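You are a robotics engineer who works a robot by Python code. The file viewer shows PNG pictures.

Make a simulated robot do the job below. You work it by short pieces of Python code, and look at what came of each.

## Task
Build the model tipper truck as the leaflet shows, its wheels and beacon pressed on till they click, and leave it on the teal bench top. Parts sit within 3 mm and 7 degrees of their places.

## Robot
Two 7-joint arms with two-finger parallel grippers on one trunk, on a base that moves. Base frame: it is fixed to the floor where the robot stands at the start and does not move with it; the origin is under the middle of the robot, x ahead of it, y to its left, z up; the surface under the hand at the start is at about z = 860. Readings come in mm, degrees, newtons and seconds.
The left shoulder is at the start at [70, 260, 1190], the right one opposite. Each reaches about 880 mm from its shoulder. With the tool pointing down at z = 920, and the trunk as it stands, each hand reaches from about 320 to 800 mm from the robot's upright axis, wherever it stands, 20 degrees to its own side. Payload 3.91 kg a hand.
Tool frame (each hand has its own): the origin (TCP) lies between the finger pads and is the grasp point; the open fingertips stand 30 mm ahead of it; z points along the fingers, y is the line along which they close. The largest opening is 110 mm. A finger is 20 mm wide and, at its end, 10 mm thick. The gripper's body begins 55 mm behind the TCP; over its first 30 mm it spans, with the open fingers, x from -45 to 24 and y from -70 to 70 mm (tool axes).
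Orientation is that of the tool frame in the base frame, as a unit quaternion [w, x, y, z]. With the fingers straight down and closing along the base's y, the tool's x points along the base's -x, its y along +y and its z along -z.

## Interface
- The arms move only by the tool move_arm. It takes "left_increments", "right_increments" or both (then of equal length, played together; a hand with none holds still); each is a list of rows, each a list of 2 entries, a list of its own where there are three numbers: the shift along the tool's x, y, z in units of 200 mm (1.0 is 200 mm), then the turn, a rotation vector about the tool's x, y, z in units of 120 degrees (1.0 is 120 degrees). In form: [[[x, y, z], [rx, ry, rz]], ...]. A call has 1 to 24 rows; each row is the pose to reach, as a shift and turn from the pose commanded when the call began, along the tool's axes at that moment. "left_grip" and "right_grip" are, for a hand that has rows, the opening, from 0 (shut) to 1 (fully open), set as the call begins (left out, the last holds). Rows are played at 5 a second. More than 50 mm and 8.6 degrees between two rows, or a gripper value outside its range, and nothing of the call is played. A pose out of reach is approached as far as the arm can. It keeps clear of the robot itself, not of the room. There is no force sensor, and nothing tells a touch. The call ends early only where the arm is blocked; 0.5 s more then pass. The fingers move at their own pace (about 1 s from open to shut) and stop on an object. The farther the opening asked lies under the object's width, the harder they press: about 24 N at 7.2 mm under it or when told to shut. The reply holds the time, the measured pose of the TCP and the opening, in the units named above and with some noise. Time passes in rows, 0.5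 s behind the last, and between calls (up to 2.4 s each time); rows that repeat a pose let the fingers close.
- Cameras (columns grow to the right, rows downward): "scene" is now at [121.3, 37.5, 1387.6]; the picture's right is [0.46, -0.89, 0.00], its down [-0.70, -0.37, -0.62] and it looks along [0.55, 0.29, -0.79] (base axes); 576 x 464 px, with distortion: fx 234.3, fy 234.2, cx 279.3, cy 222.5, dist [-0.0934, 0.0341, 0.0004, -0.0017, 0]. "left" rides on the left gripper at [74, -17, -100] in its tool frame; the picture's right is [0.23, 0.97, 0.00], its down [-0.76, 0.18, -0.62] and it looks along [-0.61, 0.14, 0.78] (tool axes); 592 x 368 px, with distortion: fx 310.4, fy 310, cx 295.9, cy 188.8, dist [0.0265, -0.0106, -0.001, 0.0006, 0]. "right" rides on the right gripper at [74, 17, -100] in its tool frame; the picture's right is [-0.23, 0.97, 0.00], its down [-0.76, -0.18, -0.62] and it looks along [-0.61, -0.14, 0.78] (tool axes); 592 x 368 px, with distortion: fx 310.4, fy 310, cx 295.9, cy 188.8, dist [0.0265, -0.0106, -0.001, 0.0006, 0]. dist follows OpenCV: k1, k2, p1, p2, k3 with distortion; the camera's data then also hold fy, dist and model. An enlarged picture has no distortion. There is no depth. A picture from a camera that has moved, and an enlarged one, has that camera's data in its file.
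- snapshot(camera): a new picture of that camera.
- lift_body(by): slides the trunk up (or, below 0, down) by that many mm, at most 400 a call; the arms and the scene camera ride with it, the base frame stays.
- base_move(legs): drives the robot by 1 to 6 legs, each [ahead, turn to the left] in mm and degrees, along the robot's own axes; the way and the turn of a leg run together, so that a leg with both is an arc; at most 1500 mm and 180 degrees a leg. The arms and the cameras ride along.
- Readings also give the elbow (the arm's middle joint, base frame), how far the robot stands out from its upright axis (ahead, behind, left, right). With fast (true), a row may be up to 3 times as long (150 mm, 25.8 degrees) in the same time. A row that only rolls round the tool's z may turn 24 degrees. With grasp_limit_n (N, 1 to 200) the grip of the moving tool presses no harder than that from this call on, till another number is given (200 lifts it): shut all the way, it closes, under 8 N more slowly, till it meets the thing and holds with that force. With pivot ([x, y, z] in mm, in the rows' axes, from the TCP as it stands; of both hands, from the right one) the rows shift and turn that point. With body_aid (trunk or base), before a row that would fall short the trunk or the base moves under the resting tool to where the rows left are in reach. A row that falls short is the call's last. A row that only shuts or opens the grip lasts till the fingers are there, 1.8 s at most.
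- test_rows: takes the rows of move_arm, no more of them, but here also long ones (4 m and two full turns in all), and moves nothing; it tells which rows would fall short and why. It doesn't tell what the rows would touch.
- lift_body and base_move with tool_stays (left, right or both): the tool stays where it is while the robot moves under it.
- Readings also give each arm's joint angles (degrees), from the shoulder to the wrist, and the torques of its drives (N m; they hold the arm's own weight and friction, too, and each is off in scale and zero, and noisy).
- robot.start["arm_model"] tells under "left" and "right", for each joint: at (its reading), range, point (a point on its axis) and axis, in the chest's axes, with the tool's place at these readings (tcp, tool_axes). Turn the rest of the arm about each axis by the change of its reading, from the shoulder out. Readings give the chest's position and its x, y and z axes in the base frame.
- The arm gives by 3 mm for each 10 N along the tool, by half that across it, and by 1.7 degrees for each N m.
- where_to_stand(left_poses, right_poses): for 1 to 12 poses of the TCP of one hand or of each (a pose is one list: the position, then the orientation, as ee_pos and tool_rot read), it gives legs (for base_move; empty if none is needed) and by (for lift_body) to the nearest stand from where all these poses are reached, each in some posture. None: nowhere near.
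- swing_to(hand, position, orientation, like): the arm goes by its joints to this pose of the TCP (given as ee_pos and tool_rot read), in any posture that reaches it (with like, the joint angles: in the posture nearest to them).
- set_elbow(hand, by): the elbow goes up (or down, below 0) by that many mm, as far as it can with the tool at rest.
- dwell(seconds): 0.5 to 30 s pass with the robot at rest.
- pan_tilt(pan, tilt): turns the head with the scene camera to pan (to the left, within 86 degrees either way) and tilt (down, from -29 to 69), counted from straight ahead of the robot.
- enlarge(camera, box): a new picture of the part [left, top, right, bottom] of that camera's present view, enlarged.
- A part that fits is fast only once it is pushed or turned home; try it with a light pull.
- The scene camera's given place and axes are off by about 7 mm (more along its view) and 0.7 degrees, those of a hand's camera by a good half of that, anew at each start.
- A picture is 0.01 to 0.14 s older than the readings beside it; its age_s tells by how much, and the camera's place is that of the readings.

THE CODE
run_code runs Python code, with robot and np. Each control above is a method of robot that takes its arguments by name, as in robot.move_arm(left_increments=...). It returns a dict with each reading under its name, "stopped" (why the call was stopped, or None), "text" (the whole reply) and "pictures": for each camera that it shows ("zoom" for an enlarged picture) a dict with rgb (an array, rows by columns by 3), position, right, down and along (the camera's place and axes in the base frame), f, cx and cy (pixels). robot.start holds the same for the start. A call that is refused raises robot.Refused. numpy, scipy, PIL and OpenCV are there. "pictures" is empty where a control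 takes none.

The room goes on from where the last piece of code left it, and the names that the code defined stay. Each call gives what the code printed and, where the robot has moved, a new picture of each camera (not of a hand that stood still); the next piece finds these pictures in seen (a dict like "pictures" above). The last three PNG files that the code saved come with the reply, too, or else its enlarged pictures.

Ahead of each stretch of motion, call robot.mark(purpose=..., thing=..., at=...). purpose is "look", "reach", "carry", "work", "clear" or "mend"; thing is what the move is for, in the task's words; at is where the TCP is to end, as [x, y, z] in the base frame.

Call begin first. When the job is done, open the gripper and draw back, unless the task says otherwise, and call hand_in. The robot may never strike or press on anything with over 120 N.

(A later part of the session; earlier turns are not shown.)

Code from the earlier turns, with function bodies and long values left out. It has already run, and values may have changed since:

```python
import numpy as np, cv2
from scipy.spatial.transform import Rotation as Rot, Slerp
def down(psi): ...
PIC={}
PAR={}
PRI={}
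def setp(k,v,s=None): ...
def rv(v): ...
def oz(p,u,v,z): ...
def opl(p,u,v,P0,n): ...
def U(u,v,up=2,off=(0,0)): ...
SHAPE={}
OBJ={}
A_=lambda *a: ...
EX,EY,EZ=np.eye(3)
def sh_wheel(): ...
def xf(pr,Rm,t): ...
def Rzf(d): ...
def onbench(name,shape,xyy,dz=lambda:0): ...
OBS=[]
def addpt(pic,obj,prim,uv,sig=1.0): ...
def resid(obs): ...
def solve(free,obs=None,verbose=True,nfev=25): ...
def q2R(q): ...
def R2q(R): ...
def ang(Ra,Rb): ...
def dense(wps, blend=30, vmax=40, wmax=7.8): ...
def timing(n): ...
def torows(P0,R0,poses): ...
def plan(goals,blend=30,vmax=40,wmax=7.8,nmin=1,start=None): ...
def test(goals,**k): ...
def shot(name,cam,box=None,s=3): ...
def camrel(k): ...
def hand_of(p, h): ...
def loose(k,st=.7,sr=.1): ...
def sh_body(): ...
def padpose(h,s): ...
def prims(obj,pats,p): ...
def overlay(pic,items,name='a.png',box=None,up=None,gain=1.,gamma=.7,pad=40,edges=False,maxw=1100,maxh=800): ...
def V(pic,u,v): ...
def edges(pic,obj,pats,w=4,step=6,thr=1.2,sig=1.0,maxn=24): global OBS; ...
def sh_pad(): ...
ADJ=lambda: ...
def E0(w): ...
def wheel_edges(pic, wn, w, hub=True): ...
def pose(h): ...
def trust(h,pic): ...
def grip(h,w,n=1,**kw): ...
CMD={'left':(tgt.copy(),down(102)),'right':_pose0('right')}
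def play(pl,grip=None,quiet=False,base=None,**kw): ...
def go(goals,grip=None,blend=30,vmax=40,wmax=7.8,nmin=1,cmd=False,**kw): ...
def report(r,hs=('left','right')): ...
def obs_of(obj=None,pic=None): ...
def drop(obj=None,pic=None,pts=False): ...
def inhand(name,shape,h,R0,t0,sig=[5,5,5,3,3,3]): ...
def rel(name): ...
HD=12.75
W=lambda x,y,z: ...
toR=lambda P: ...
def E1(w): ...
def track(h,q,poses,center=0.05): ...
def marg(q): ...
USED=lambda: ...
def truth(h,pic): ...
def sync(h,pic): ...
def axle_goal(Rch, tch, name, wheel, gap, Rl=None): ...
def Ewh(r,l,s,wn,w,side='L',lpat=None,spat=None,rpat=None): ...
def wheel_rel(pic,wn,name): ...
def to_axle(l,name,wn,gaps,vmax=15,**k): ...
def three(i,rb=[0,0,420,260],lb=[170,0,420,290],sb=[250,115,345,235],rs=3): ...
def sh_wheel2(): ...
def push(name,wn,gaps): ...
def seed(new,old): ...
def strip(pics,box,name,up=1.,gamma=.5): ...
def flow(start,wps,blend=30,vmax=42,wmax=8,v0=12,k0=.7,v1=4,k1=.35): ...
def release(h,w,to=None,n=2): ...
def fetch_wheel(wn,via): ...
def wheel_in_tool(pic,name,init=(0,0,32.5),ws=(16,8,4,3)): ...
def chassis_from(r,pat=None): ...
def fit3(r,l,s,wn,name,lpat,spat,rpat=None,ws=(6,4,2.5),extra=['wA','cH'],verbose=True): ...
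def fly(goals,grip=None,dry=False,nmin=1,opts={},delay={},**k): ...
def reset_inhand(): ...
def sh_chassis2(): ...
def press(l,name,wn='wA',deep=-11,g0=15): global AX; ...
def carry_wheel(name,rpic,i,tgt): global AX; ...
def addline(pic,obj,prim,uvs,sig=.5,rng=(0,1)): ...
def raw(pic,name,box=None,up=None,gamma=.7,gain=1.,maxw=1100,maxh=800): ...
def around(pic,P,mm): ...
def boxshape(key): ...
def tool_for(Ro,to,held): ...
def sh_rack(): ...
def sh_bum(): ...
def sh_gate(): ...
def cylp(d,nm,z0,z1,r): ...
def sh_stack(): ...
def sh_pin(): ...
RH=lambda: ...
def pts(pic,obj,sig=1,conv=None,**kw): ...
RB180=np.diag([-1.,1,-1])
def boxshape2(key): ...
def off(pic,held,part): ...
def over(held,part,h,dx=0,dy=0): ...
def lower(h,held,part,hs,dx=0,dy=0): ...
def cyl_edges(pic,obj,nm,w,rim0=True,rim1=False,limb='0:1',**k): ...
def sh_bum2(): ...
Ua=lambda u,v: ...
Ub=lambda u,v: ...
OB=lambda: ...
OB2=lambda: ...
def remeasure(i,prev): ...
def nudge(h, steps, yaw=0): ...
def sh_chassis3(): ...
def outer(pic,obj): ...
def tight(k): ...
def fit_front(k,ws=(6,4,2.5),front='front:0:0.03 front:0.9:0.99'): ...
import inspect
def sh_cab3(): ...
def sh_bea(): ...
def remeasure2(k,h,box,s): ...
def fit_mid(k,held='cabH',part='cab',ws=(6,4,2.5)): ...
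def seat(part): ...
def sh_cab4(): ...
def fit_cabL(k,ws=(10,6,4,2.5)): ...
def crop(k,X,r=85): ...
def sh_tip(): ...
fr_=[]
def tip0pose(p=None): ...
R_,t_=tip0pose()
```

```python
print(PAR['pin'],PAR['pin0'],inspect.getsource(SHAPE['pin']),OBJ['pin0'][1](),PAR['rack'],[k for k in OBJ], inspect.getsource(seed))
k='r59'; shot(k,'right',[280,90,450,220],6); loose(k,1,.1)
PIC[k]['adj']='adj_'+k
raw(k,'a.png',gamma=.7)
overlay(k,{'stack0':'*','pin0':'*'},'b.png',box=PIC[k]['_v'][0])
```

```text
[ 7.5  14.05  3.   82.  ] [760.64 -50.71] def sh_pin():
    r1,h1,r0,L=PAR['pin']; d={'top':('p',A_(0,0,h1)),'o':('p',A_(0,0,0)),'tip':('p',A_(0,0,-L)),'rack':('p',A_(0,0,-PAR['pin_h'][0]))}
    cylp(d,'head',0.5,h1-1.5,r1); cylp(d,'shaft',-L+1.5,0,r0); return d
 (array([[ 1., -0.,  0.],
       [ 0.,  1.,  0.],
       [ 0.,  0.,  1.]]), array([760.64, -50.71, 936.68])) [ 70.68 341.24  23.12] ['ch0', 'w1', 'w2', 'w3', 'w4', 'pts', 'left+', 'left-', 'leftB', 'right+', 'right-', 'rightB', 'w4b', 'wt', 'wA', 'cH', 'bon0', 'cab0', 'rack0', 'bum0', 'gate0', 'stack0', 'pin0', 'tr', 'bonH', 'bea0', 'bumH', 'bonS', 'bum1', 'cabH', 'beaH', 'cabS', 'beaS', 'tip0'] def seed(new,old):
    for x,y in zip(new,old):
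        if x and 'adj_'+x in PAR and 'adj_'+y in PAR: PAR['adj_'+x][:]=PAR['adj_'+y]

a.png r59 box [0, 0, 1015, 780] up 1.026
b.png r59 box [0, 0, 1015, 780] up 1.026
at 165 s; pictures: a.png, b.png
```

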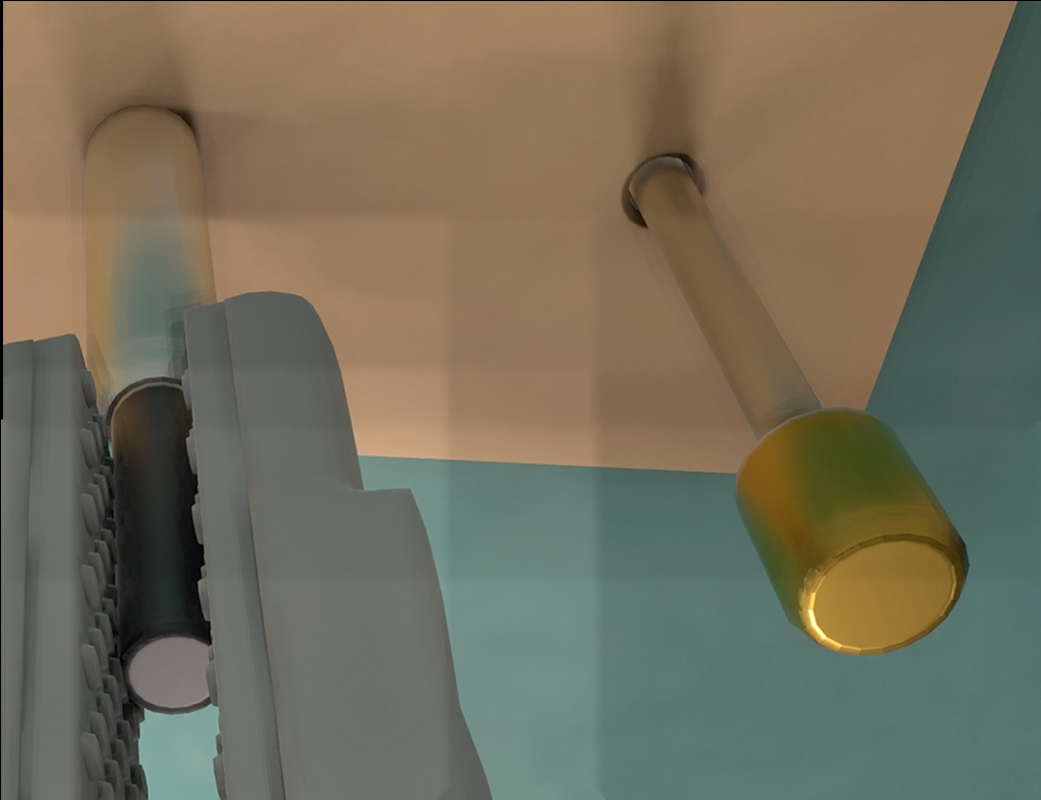

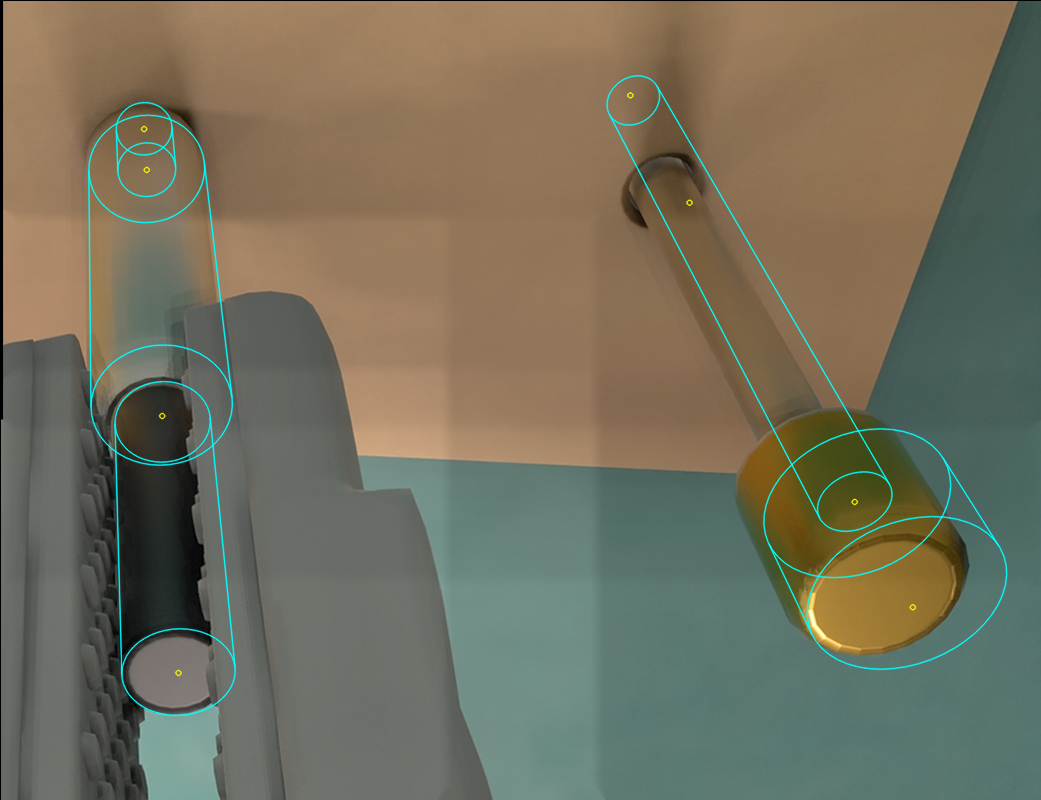

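```python
k='r59'
pts(k,'pin0',1.5,top=(884,594),rack=(663,192)); pts(k,'stack0',1.,top=(175,674))
shot('s59r','scene',[375,150,435,205],6); loose('s59r',2,.2)
overlay('s59r',{'stack0':'*','pin0':'*'},'a.png',pad=50); raw('s59r','b.png',box=PIC['s59r']['_v'][0],gamma=.7)
print([(o['pic'],o['prim']) for o in obs_of('pin0 stack0')], PRI['pin'],PAR['pin_h'],PRI['pin_h'],PRI['rack'])
raw('r54','c.png',gamma=.7)
```

```text
a.png s59r box [54, 83, 360, 354] up 2.952
b.png s59r box [54, 83, 360, 354] up 2.952
[('s30', 'top'), ('s30', 'mid'), ('s30', 'o'), ('r4', 'top'), ('r4', 'mid'), ('r4', 'o'), ('s30', 'top'), ('s30', 'rack'), ('s30', 'o'), ('r4', 'top'), ('r4', 'rack'), ('r4', 'o'), ('r53', 'top'), ('r59', 'top'), ('r59', 'rack'), ('r59', 'top')] (array([ 7.5, 17. ,  3. , 82. ]), array([2., 5., 1., 9.])) [54.51] (array([58.]), array([9.])) (array([ 60., 345.,  25.]), array([9., 9., 9.]))
c.png r54 box [0, 0, 807, 1162] up 0.688
at 165 s; pictures: a.png, b.png, c.png
```

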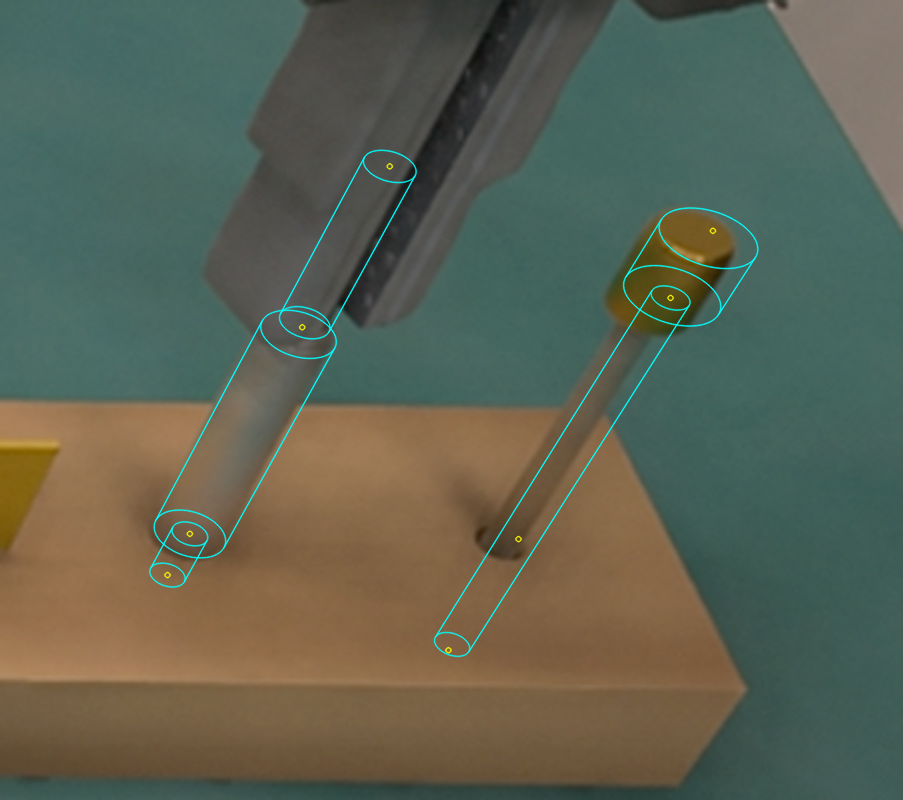

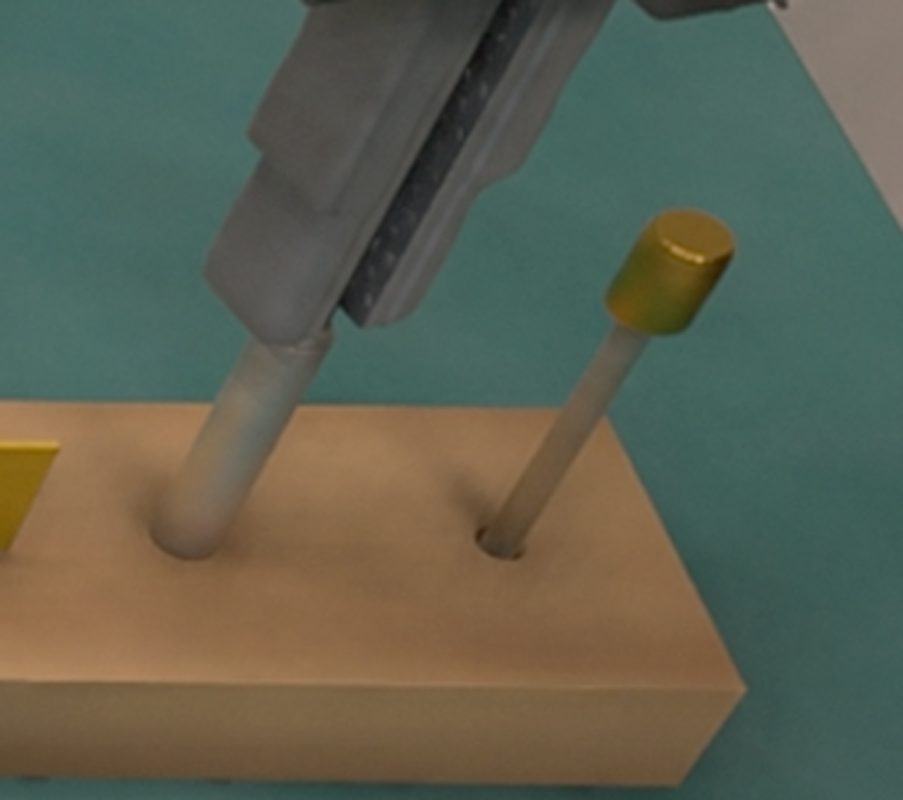

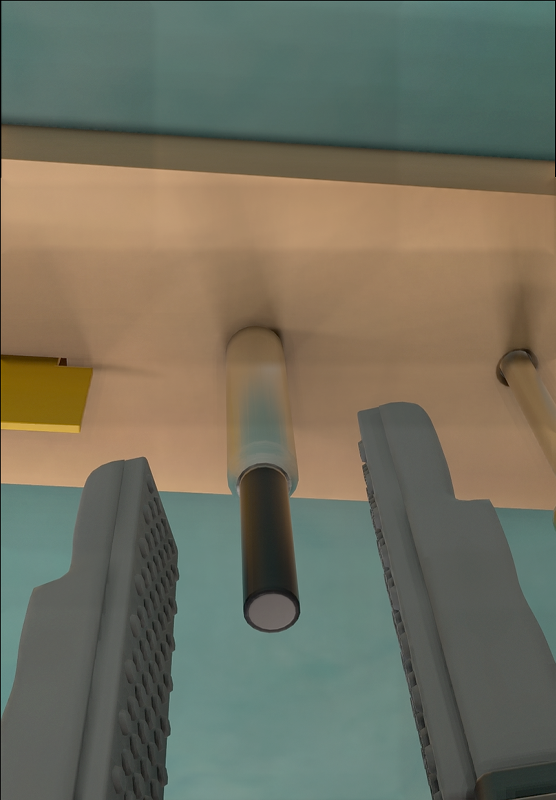

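```python
setp('zr',[881.5],[3]); setp('stackT',[0,0],[1,1]); setp('pinT',[0,0],[2,2])
OBJ['stack0']=('stack',lambda p=None:(rv(A_(*PAR['stackT'],0)),A_(*PAR['stack0'],PAR['zr'][0])))
def pin0pose(p=None):
    R_=rv(A_(*PAR['pinT'],0)); return R_,A_(*PAR['pin0'],PAR['zr'][0])+R_[:,2]*PAR['pin_h'][0]
OBJ['pin0']=('pin',pin0pose)
OLD=obs_of('pin0 stack0','s30 r4'); drop('pin0 stack0','s30 r4')
k='s59r'
pts(k,'pin0',.7,top=(694,234),rack=(500,542),o=(648,305)); pts(k,'stack0',.7,o=(187,534))
pts('r54','stack0',1.,top=(272,610)); pts('r54','pin0',1.5,rack=(517,368))
PIC['r55']['adj']='adj_r59'
fr_=['stack0','pin0','stackT','pinT','zr','pin_h','pin','stack','adj_s59r','adj_r59','adj_r54','adj_r53']
for k in ['r53','r54','r59']: PRI['adj_'+k]=(np.zeros(6),A_(1.5,1.5,1.5,.1,.1,.1))
PRI['pin']=(A_(6.5,16,3,82),A_(1,3,.1,9)); PRI['stack']=(A_(6,47,4,81,3,14),A_(.2,3,.1,3,.1,3))
solve(fr_,obs_of('pin0 stack0'),False)
for w in (5,3):
    cyl_edges('r59','pin0','head',w); edges('r59','pin0','shaft[+-]:0.4:0.85',w)
    cyl_edges('s59r','pin0','head',w*.6); edges('s59r','pin0','shaft[+-]:0.38:0.9',w*.6); cyl_edges('s59r','stack0','muf',w*.6,limb='0.1:0.8')
    for k in ['r53','r54']: cyl_edges(k,'stack0','muf',w+2); cyl_edges(k,'stack0','pipe',w,rim0=False,rim1=True,limb='0.3:0.95')
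    cyl_edges('r59','stack0','muf',w+4,limb='0.05:0.6')
    solve(fr_,obs_of('pin0 stack0'),w==3)
overlay('s59r',{'stack0':'*','pin0':'*'},'a.png',pad=50,edges=True); overlay('r59',{'stack0':'*','pin0':'*'},'b.png',edges=True)
```

```text
stack0 [750.43   6.05] +- [0.88 0.88]
pin0 [760.91 -47.95] +- [0.88 0.96]
stackT [ 0.27 -0.04] +- [0.15 0.4 ]
pinT [0.5 0.3] +- [0.19 0.16]
zr [881.74] +- [1.17]
pin_h [53.13] +- [0.34]
pin [ 6.66 15.34  2.96 81.96] +- [0.03 0.2  0.02 9.  ]
stack [ 5.96 47.05  3.92 82.01  3.   14.  ] +- [0.03 3.   0.03 0.75 0.1  3.  ]
adj_s59r [ 0.3  -0.22 -0.62  0.08 -0.04  0.05] +- [1.69 1.69 1.85 0.14 0.12 0.17]
adj_r59 [ 0.21 -0.26 -0.04 -0.02 -0.   -0.02] +- [0.86 0.86 0.88 0.09 0.08 0.09]
adj_r54 [-0.15  0.29 -0.1   0.04 -0.04 -0.  ] +- [0.86 0.86 0.87 0.09 0.08 0.09]
adj_r53 [-0.22 -0.41  0.36 -0.03  0.07  0.06] +- [0.86 0.86 0.96 0.09 0.08 0.09]
med px {'r53': 0.18, 'r59': 0.44, 's59r': 0.24, 'r54': 0.1}
a.png s59r box [49, 82, 352, 357] up 2.909
b.png r59 box [41, 22, 983, 738] up 1.117
at 165 s; pictures: a.png, b.png
```

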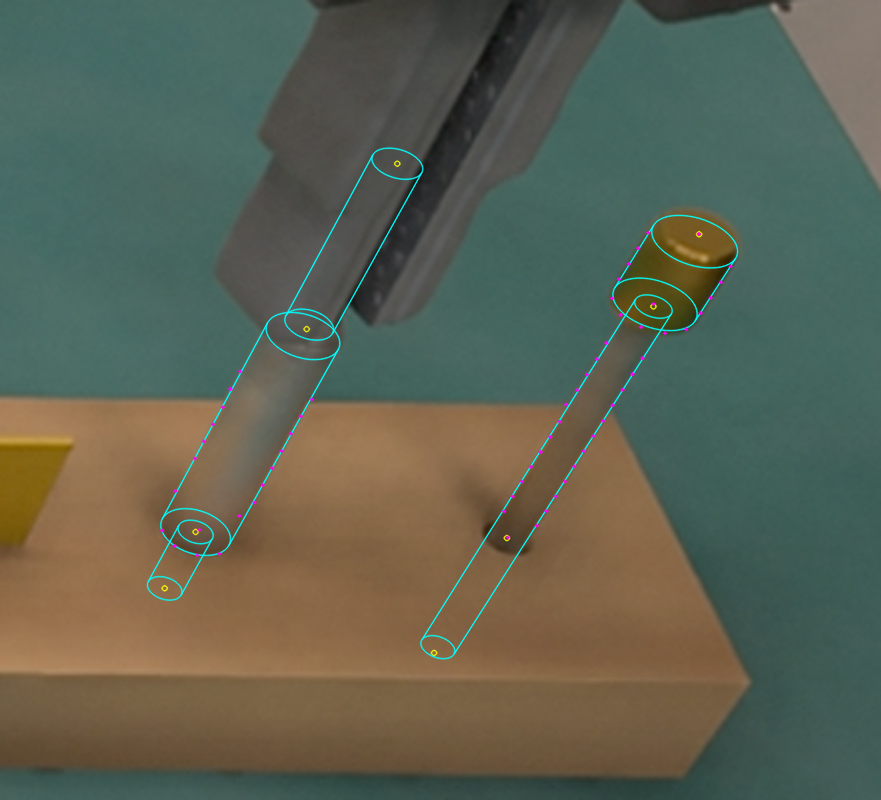

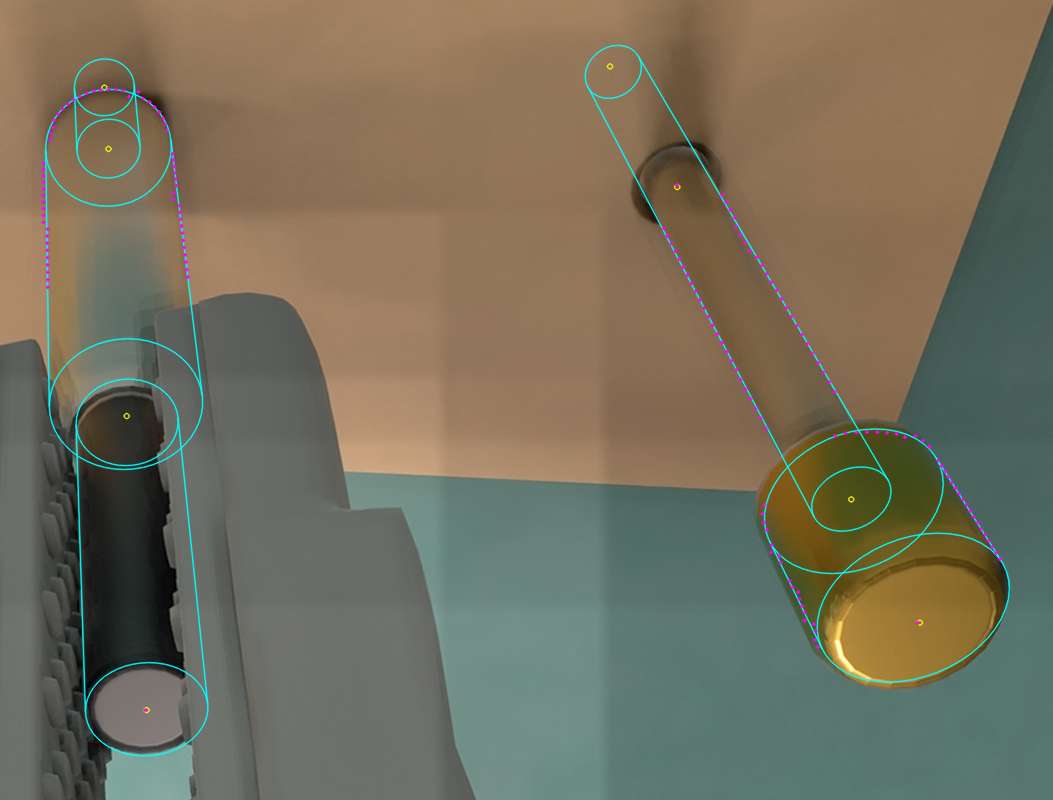

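```python
Rt,Pt=hand_of(PIC['r59'],'right'); Rs,ts=OBJ['stack0'][1](); Rs=Rs@Rzf(PAR['tr'][2])
inhand('stackH','stack','right',RB180,Rt.T@(ts-Pt),[1.5,.5,1.5,.5,.7,.01])
PAR['stackH'][3:]=np.degrees(Rot.from_matrix(Rt.T@Rs@RB180.T).as_rotvec())*A_(1,1,0); print(PAR['stackH'])
sync('right','r59')
P,Rm=CMD['right']; PL,RL=CMD['left']
Ph,Rh=over('stackH','stack',36,-4,0)
Rtr=OBJ['tr'][1]()[0]
R_,t_=tip0pose(); RbG=R_@RB180.T; PbG=t_+R_@A_(22,0,44)
PbH=PbG+R_[:,2]*62
print(PbG,PbH,Ph)
robot.mark(purpose='carry',thing='exhaust stack',at=[float(x) for x in over('stackH','stack',0)[0]])
psi0=112.3; psi1=PAR['tip0'][3]-180
wl=[(PL+A_(0,0,38),RL)]+[((PL+A_(0,0,45))*(1-s)+(PbH+A_(0,0,25))*s,down(psi0+(psi1-psi0)*s)) for s in (1/3,2/3)]+[(PbH+A_(0,0,8),RbG),(PbH,RbG)]
pl=fly({'right':[(P+A_(0,0,34),Rm),(P+A_(0,0,75),Rm),(Ph+Rtr@A_(-22,45,14),Rh),(Ph,Rh)],'left':wl},dry=True,opts={'right':dict(v0=4,k0=.3,blend=25),'left':dict(wmax=8.4,blend=25)})
for (p,R1),(p2,R2) in zip(pl['right'],pl['left']): print(np.round(p),np.round(p2),round(np.degrees(np.arctan2(R2[1,0],R2[0,0]))))
```

```text
[-1.36 -0.13 82.72  0.25  0.36  0.  ]
r59 true-cmd [-0.53 -0.3  -0.74] [-0.13  0.16  0.12] true-ee [ 3.13 -1.03 -1.44]
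[582.84 635.7  915.55] [583.8  631.07 977.37] [ 526.15  283.68 1023.77]
27 rows: left hand would fall short: row 21, 22, 23, 24 (row 21: joint 5, 7 at its end (1 is at the shoulder); short by 3.0 mm and 57.0 degrees; another posture of the arm reaches the last pose; with body_aid the robot looks for a place from which the rows are in reach)
[752.   7. 968.] [ 479.  284. 1017.] 113
[752.   7. 972.] [ 482.  294. 1035.] 107
[752.   7. 976.] [ 486.  309. 1036.] 99
[752.   7. 982.] [ 491.  324. 1036.] 90
[752.   7. 990.] [ 496.  339. 1035.] 82
[752.   7. 999.] [ 500.  354. 1034.] 74
[ 752.    7. 1010.] [ 505.  369. 1033.] 65
[ 752.    7. 1024.] [ 509.  384. 1032.] 57
[ 745.   15. 1037.] [ 514.  399. 1030.] 49
[ 733.   32. 1039.] [ 518.  415. 1029.] 40
[ 717.   53. 1039.] [ 523.  430. 1027.] 32
[ 699.   77. 1039.] [ 527.  445. 1025.] 24
[ 681.  101. 1039.] [ 532.  460. 1023.] 16
[ 664.  125. 1039.] [ 537.  475. 1022.] 7
[ 646.  149. 1038.] [ 541.  490. 1020.] -1
[ 628.  173. 1038.] [ 546.  505. 1018.] -9
[ 610.  196. 1038.] [ 550.  520. 1015.] -18
[ 593.  220. 1038.] [ 555.  536. 1011.] -26
[ 579.  238. 1038.] [ 559.  551. 1007.] -34
[ 567.  252. 1036.] [ 564.  566. 1003.] -42
[ 557.  261. 1034.] [569. 581. 999.] -51
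[ 548.  268. 1031.] [573. 596. 995.] -59
[ 541.  273. 1029.] [577. 610. 991.] -66
[ 536.  277. 1027.] [580. 619. 988.] -72
[ 532.  280. 1026.] [582. 626. 986.] -76
[ 529.  282. 1025.] [584. 631. 982.] -78
[ 526.  284. 1024.] [584. 631. 977.] -78
at 165 s; pictures: scene
```

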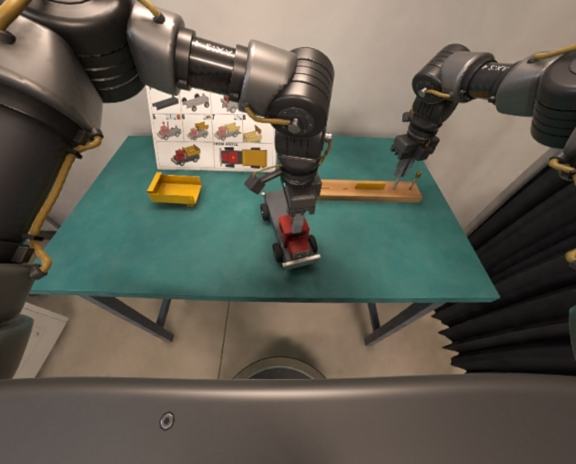

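```python
def unwrap_rows(rows):
    out=[]; prev=np.zeros(3)
    for t,r_ in rows:
        v=np.array(r_)*120; n=np.linalg.norm(v)
        if n>1e-6:
            c=[v,v-v/n*360]; v=min(c,key=lambda x:np.linalg.norm(x-prev))
        prev=v; out.append([t,[float(x) for x in v/120]])
    return out
idx=np.unique(np.linspace(0,26,24).round().astype(int))
print(robot.test_rows(**{h+'_increments':unwrap_rows(torows(*CMD[h],[ps[i] for i in idx])) for h,ps in pl.items()})['text'])
```

```text
every row is in reach
at 165 s; pictures: scene
```

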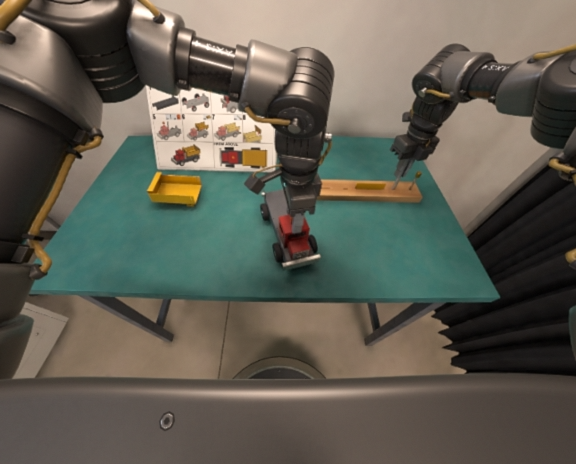

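```python
_torows=torows
def torows(P,Rm,ps): return unwrap_rows(_torows(P,Rm,ps))
n=24
fr,_=flow(CMD['right'],[(P+A_(0,0,34),Rm),(P+A_(0,0,75),Rm),(Ph+Rtr@A_(-22,45,14),Rh),(Ph,Rh)],v0=4,k0=.3,blend=25)
fl,_=flow((PL,RL),[(PL+A_(0,0,40),RL),(PbH+A_(0,0,25),RL),(PbH,RL)],blend=25,vmax=22,v0=10)
inc=np.r_[4,[8.3]*22,4]; s=np.cumsum(inc)/inc.sum()
E=RbG@down(psi1).T; ev=Rot.from_matrix(E).as_rotvec(); E0_=RL@down(psi0).T; ev0=Rot.from_matrix(E0_).as_rotvec()
pl={'right':[fr((i+1)/n) for i in range(n)],'left':[(fl((i+1)/n)[0],Rot.from_rotvec(ev*s[i]+ev0*(1-s[i])).as_matrix()@down(psi0+(psi1-psi0)*s[i])) for i in range(n)]}
print([np.round(p[0]).tolist() for p in pl['left'][:4]], max(ang(a[1],b[1]) for a,b in zip(pl['left'],pl['left'][1:])))
tx=robot.test_rows(**{h+'_increments':torows(*CMD[h],ps) for h,ps in pl.items()})['text']; print(tx)
if 'every row' in tx:
    play(pl,{'left':110},base={h:CMD[h] for h in pl})
    k=remeasure2('r60','right',[200,0,420,230],5); overlay(k,{'stackH':'*','tr':'hole* xs*','cabS':'botB vB* weB?'},'a.png',box=[0,0,1100,1150])
    k='l60'; shot(k,'left',[100,0,500,280],3); loose(k,1,.1); overlay(k,{'tip0':'*'},'b.png')
    shot('s60','scene',[272,175,332,245],6); loose('s60',2,.2); raw('s60','c.png',gamma=.7)
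```

```text
[[479.0, 284.0, 1013.0], [480.0, 287.0, 1032.0], [485.0, 304.0, 1038.0], [491.0, 323.0, 1036.0]] 8.326743543223385
every row is in reach
right [ 522.6  285.5 1026. ] z [0.0, -0.002, -1.0] psi 28.6 w 6.8 q [116, 5, -109, 97, -70, 24, -14] el [493, 50, 1344]
left [587.6 631.3 975.7] z [-0.024, 0.071, -0.997] psi -78.9 w 110.0 q [112, 18, -132, 70, -68, 28, -132] el [358, 653, 1306]
  miss right [-3.55  1.82  2.23] [ 0.28 -0.23  0.23] tq [20.89, 1.76, 10.21, -3.98, -0.09, 0.02, 0.05]
  miss left [ 3.8   0.23 -1.67] [-0.2   0.53 -0.55] tq [25.08, -0.59, 4.87, -3.3, 0.01, 0.07, -0.06]
a.png r60 box [0, 0, 1100, 1150] up 0.696
b.png l60 box [318, 0, 947, 764] up 1.047
c.png s60 box [0, 0, 586, 469] up 1.706
at 170 s; pictures: scene, right, left, a.png, b.png, c.png
```

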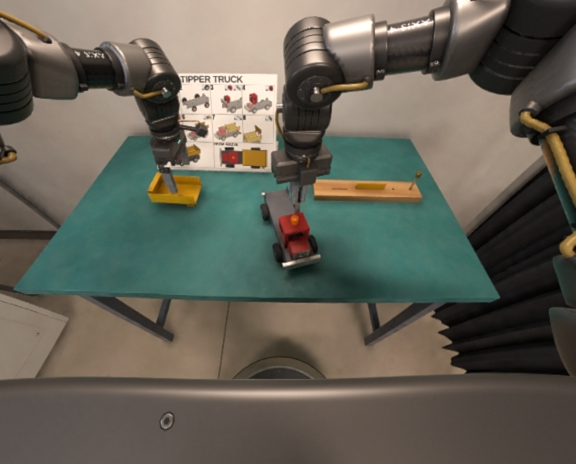

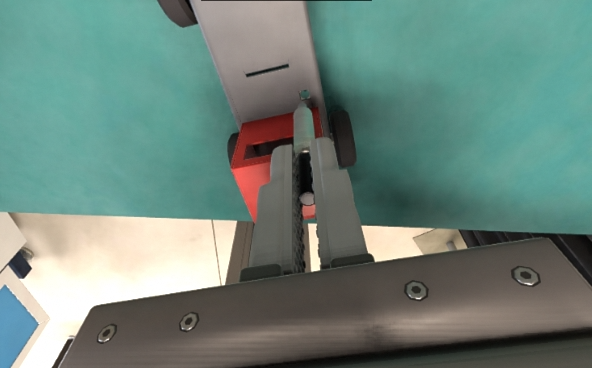

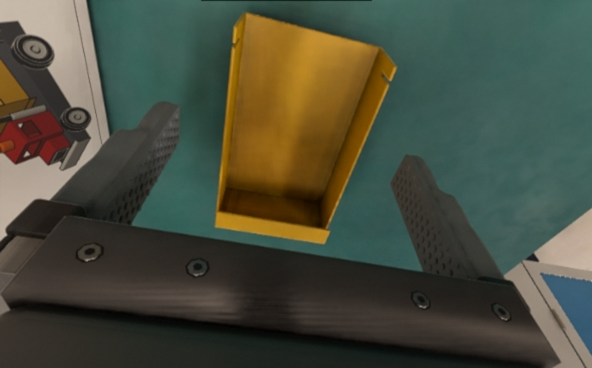

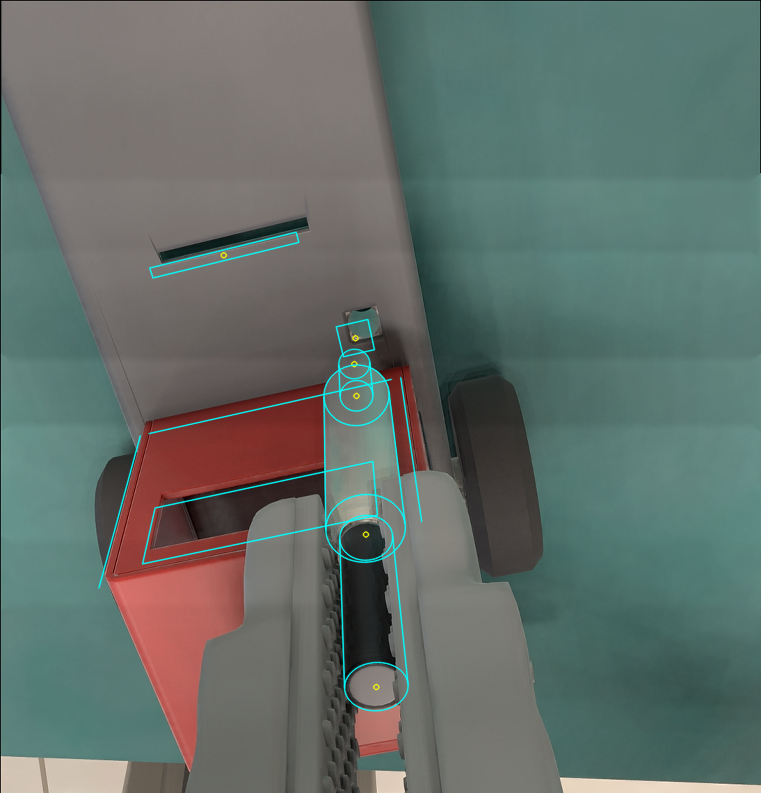

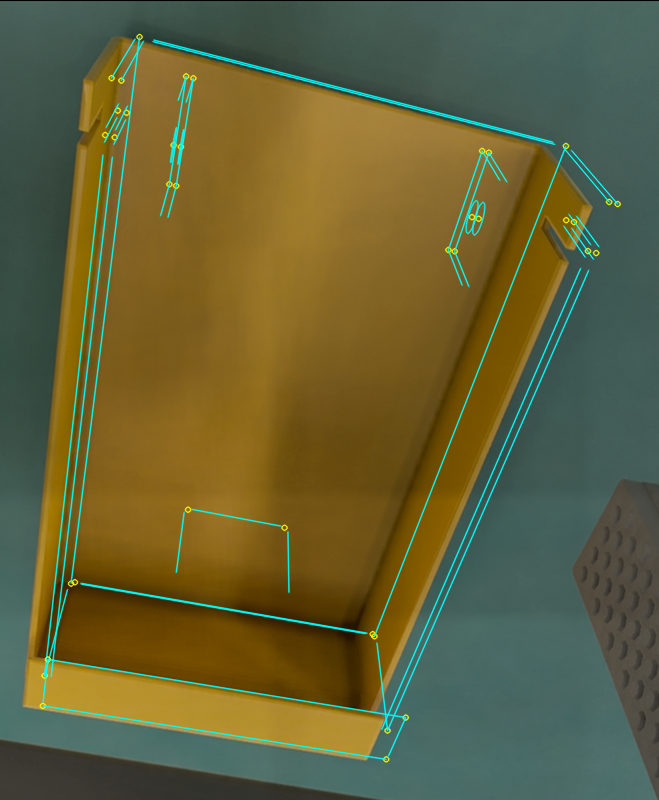

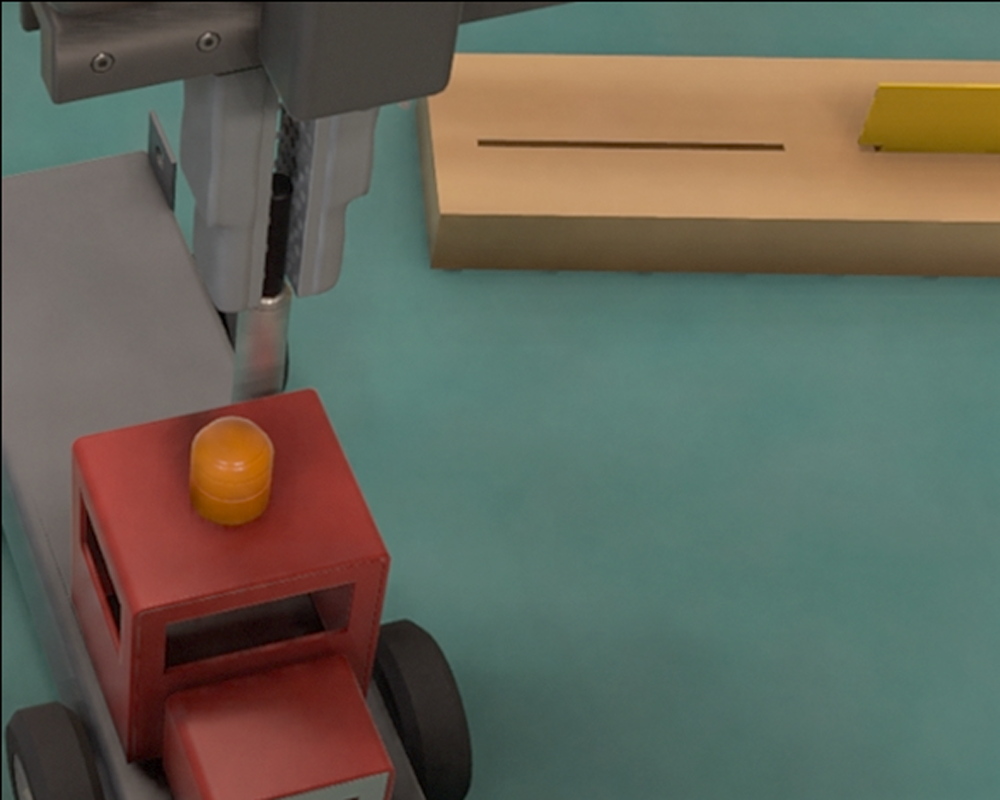

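```python
k='r60'; tight(k); drop(pic=k)
pts(k,'tr',2,xs=(235,240),hole=(364,324)); pts(k,'cabS',2,bBR=(147,423),bBL=(409,366))
solve(['adj_'+k],obs_of(pic=k),False)
def fit_mid2(k,ws=(6,4,2.5),hole='hole_r hole_l hole_b'):
    b=outer(k,'tr')
    for w in ws:
        edges(k,'tr',f"{b['R']}:0.3:0.6 {b['L']}:0.3:0.6",w,step=5); edges(k,'tr',hole+' xs_f xs_b xs_l xs_r',w,step=3); drop('tr cabS',k,pts=True); solve(['adj_'+k],obs_of('tr',k),False)
    print(k,PAR['adj_'+k])
fit_mid2(k); off(k,'stackH','stack')
overlay(k,{'stackH':'*','tr':'hole* xs* bend*','cabS':'botB vB* weB?'},'a.png',box=[150,250,700,850],edges=True)
shot('r60z','right',[280,80,330,135],6); PIC['r60z']['adj']='adj_r60'
raw('r60z','b.png',gamma=.7,box=[170,0,420,370]); overlay('r60z',{'stackH':'*','tr':'hole*'},'c.png',box=[170,0,420,370])
```

```text
r60 [-0.67  2.02  2.18  0.    0.02 -0.04]
stack off seat: fwd -1.63 left -2.23 up 36.65 | roll -0.27 pitch 0.32 yaw 0.24
a.png r60 box [150, 250, 700, 850] up 1.333
b.png r60z box [170, 0, 420, 370] up 2.162
c.png r60z box [170, 0, 420, 370] up 2.162
at 170 s; pictures: a.png, b.png, c.png
```

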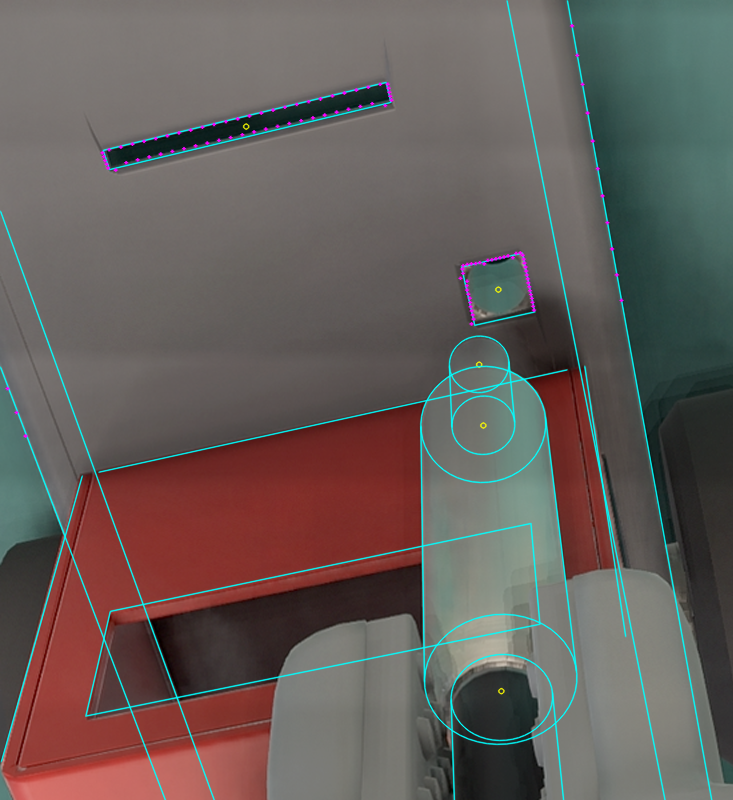

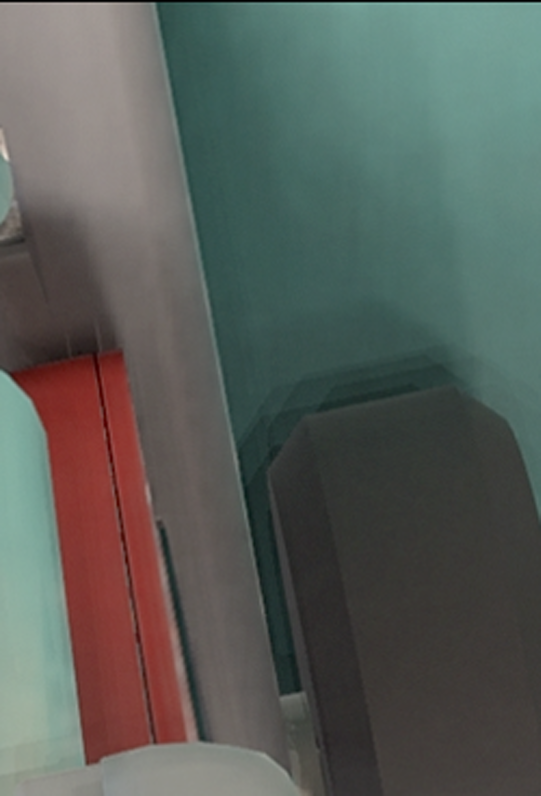

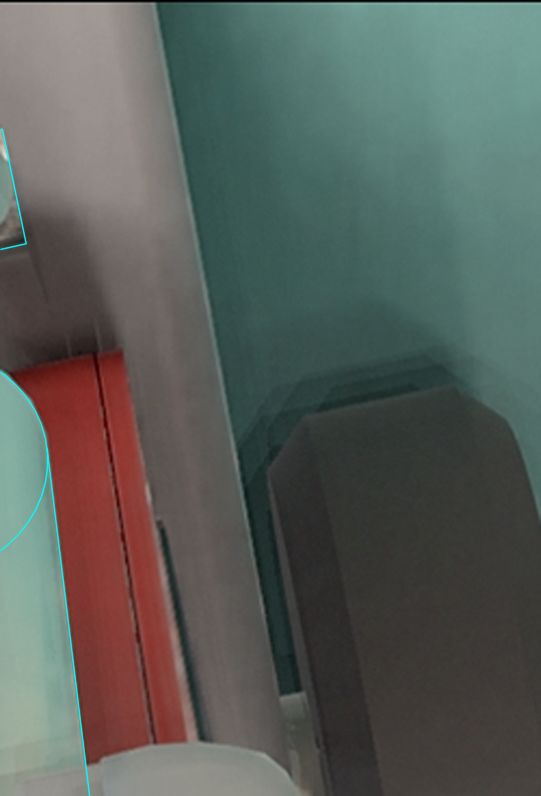

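```python
raw('r60z','a.png',gamma=.7,box=[60,20,230,260])
raw('l60','b.png',box=[318,0,947,764],gamma=.7)
```

```text
a.png r60z box [60, 20, 230, 260] up 3.333
b.png l60 box [318, 0, 947, 764] up 1.047
at 170 s; pictures: a.png, b.png
```

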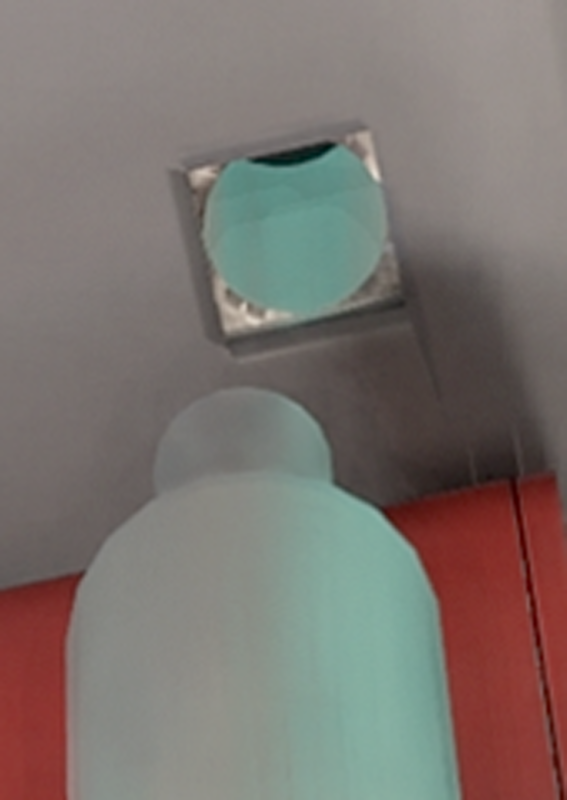

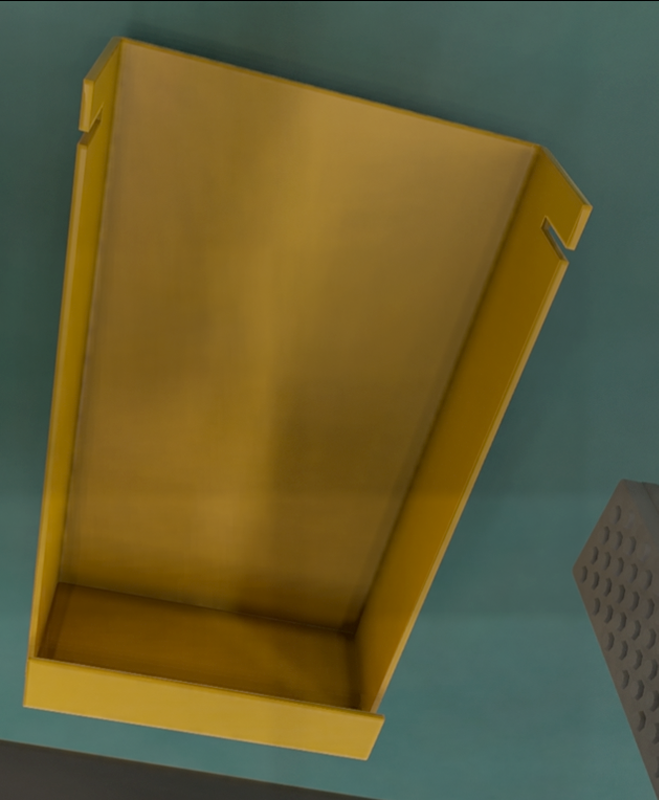

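```python
drop('stackH')
pts('r60','stackH',1,conv=lambda u,v:U(u,v,.696),top=(375,686))
PRI['stackH']=(PAR['stackH'].copy(),A_(1,.5,1,.4,.5,.01))
for w in (6,4,2.5):
    cyl_edges('r60z','stackH','muf',w,limb='0.02:0.5'); cyl_edges('r60z','stackH','peg',w,limb='0:0.15'); cyl_edges('r60','stackH','muf',w,limb='0.02:0.6')
    solve(['stackH','stack'],obs_of('stackH'),w<3)
off('r60','stackH','stack')
Ro,to=OBJ['stackH'][1](PIC['r60']); Rs,ts=seat('stack'); print('tip',Rs.T@(to-Ro[:,2]*PAR['stack'][5]-ts))
overlay('r60z',{'stackH':'*','tr':'hole*'},'a.png',box=[60,20,230,260],edges=True)
k='l60'; drop(pic=k)
pts(k,'tip0',1.2,rtR=(82,79),rtL=(592,208),rbR=(117,37),rbL=(542,146),liprR=(27,657),liprL=(384,716),lipfR=(23,706),lipfL=(367,759),ifbR=(59,581),ifbL=(355,634),islotL=(545,219))
PRI['adj_l60']=(np.zeros(6),A_(.5,.5,1.5,.15,.15,.1))
for kk in ['r19b','s1','s59','l0']: PRI['adj_'+kk]=(np.zeros(6),A_(4,4,4,.3,.3,.3))
fr_=['tip0','bd','bdl','bds']+['adj_'+kk for kk in ['r19b','s1','s59','l0','l60']]
solve(fr_,obs_of('tip0'),False)
for w in (3,2):
    edges(k,'tip0','top?:0:0.85 rear lipF lipB lipe?',w); solve(fr_,obs_of('tip0'),w<3)
overlay(k,{'tip0':'top? itop? rear lip* *slot* vr?'},'b.png',edges=True)
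```

```text
stackH [-1.36 -0.09 82.74  0.13  0.26  0.  ] +- [0.4  0.07 0.88 0.09 0.44 0.01]
stack [ 5.98 47.    4.   81.98  2.97 13.58] +- [0.03 3.   0.1  0.82 0.05 0.32]
med px {'r60': 0.15, 'r60z': 0.05}
stack off seat: fwd -1.63 left -2.20 up 36.63 | roll -0.15 pitch 0.22 yaw 0.24
tip [-1.68 -2.23 23.04]
a.png r60z box [60, 20, 230, 260] up 3.333
tip0 [590.23 619.44 869.   101.53   4.16] +- [0.63 0.82 3.   0.1  0.15]
bd [-19.88 109.8   83.67  10.69  46.14  56.64  94.01  80.75] +- [0.22 0.39 0.23 0.62 0.61 0.62 0.36 0.26]
bdl [ 10.92 -10.02  32.91   3.3 ] +- [0.16 0.6  0.2  0.3 ]
bds [-11.67   2.2   30.26] +- [0.23 0.3  0.62]
adj_r19b [ 0.88  4.46  1.14 -0.13  0.11  0.07] +- [1.19 1.18 1.52 0.12 0.13 0.12]
adj_s1 [-0.43 -1.35 -2.45  0.06  0.12 -0.06] +- [2.72 2.48 2.76 0.16 0.18 0.15]
adj_s59 [-0.72 -1.74 -0.15  0.08  0.03  0.02] +- [2.24 2.24 2.35 0.17 0.18 0.14]
adj_l0 [ 1.6   2.61  2.28 -0.06 -0.05 -0.  ] +- [1.58 1.59 1.57 0.2  0.2  0.14]
adj_l60 [ 0.14  0.01 -0.14 -0.07 -0.02 -0.03] +- [0.49 0.48 0.82 0.12 0.11 0.08]
med px {'r19b': 0.5, 's1': 0.4, 's59': 0.31, 'l0': 0.26, 'l60': 0.14}
b.png l60 box [299, 0, 923, 765] up 1.046
at 170 s; pictures: a.png, b.png
```

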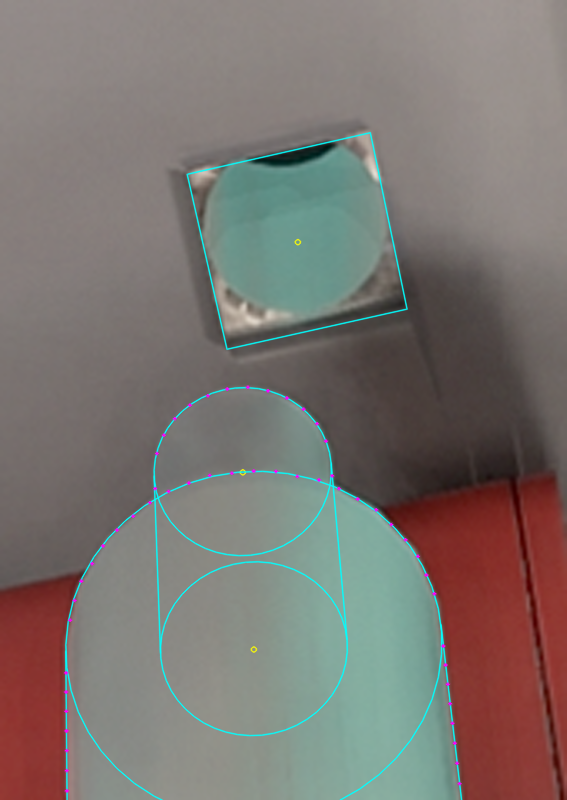

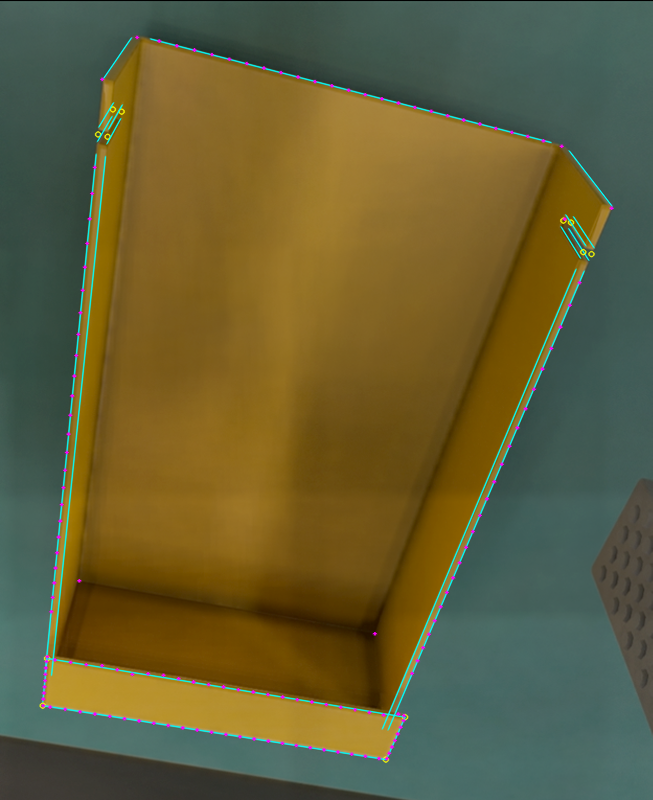

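```python
sync('right','r60'); sync('left','l60')
R_,t_=tip0pose(); RbG=R_@RB180.T; PbG=t_+R_@A_(22,0,44)
hs=[34,31,28,25,22.5,20.5,19,17.8,17]
fl,_=flow(CMD['left'],[(PbG+R_[:,2]*45,RbG),(PbG,RbG)],vmax=10,v0=6,v1=3)
pl={'right':[over('stackH','stack',z,-1.6*max(0,1-(i+1)/3),-2.2*max(0,1-(i+1)/3)) for i,z in enumerate(hs)],'left':[fl((i+1)/len(hs)) for i in range(len(hs))]}
play(pl,base={h:CMD[h] for h in pl})
k=remeasure2('r61','right',[200,0,420,230],5); tight(k); fit_mid2(k,ws=(12,8,5,3,2.5),hole='hole_b'); off(k,'stackH','stack')
overlay(k,{'stackH':'*','tr':'hole* xs* bend*'},'a.png',box=[150,250,700,750],edges=True)
k=remeasure2('l61','left',[100,0,500,290],3); overlay(k,{'tip0':'top? rear lip*'},'b.png',box=[0,0,1200,870])
```

```text
r60 true-cmd [-3.37  0.27  0.66] [ 0.39 -0.15  0.24] true-ee [ 0.18 -1.55 -1.58]
l60 true-cmd [6.65 2.03 0.49] [-0.13  0.23 -0.48] true-ee [2.85 1.8  2.15]
right [ 523.   282.4 1005.6] z [-0.002, -0.0, -1.0] psi 28.0 w 6.8 q [114, 5, -110, 98, -69, 22, -12] el [494, 52, 1337]
left [583.3 636.6 913.9] z [-0.015, 0.074, -0.997] psi -78.3 w 110.0 q [104, 20, -128, 69, -67, 20, -132] el [363, 669, 1260]
  miss right [0.43 0.81 0.81] [ 0.21 -0.06 -0.35] tq [20.4, 2.37, 11.15, -4.5, -0.17, 0.01, 0.14]
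  miss left [-3.18 -1.21 -1.42] [ 0.16 -0.    0.17] tq [25.11, -0.45, 5.72, -2.55, 0.01, -0.12, -0.01]
r61 [ 0.6   1.51  2.23 -0.    0.01 -0.07]
stack off seat: fwd 0.23 left 0.22 up 16.22 | roll -0.12 pitch 0.11 yaw -0.28
a.png r61 box [150, 250, 700, 750] up 1.600
b.png l61 box [0, 0, 1200, 870] up 0.917
at 172 s; pictures: scene, right, left, a.png, b.png
```

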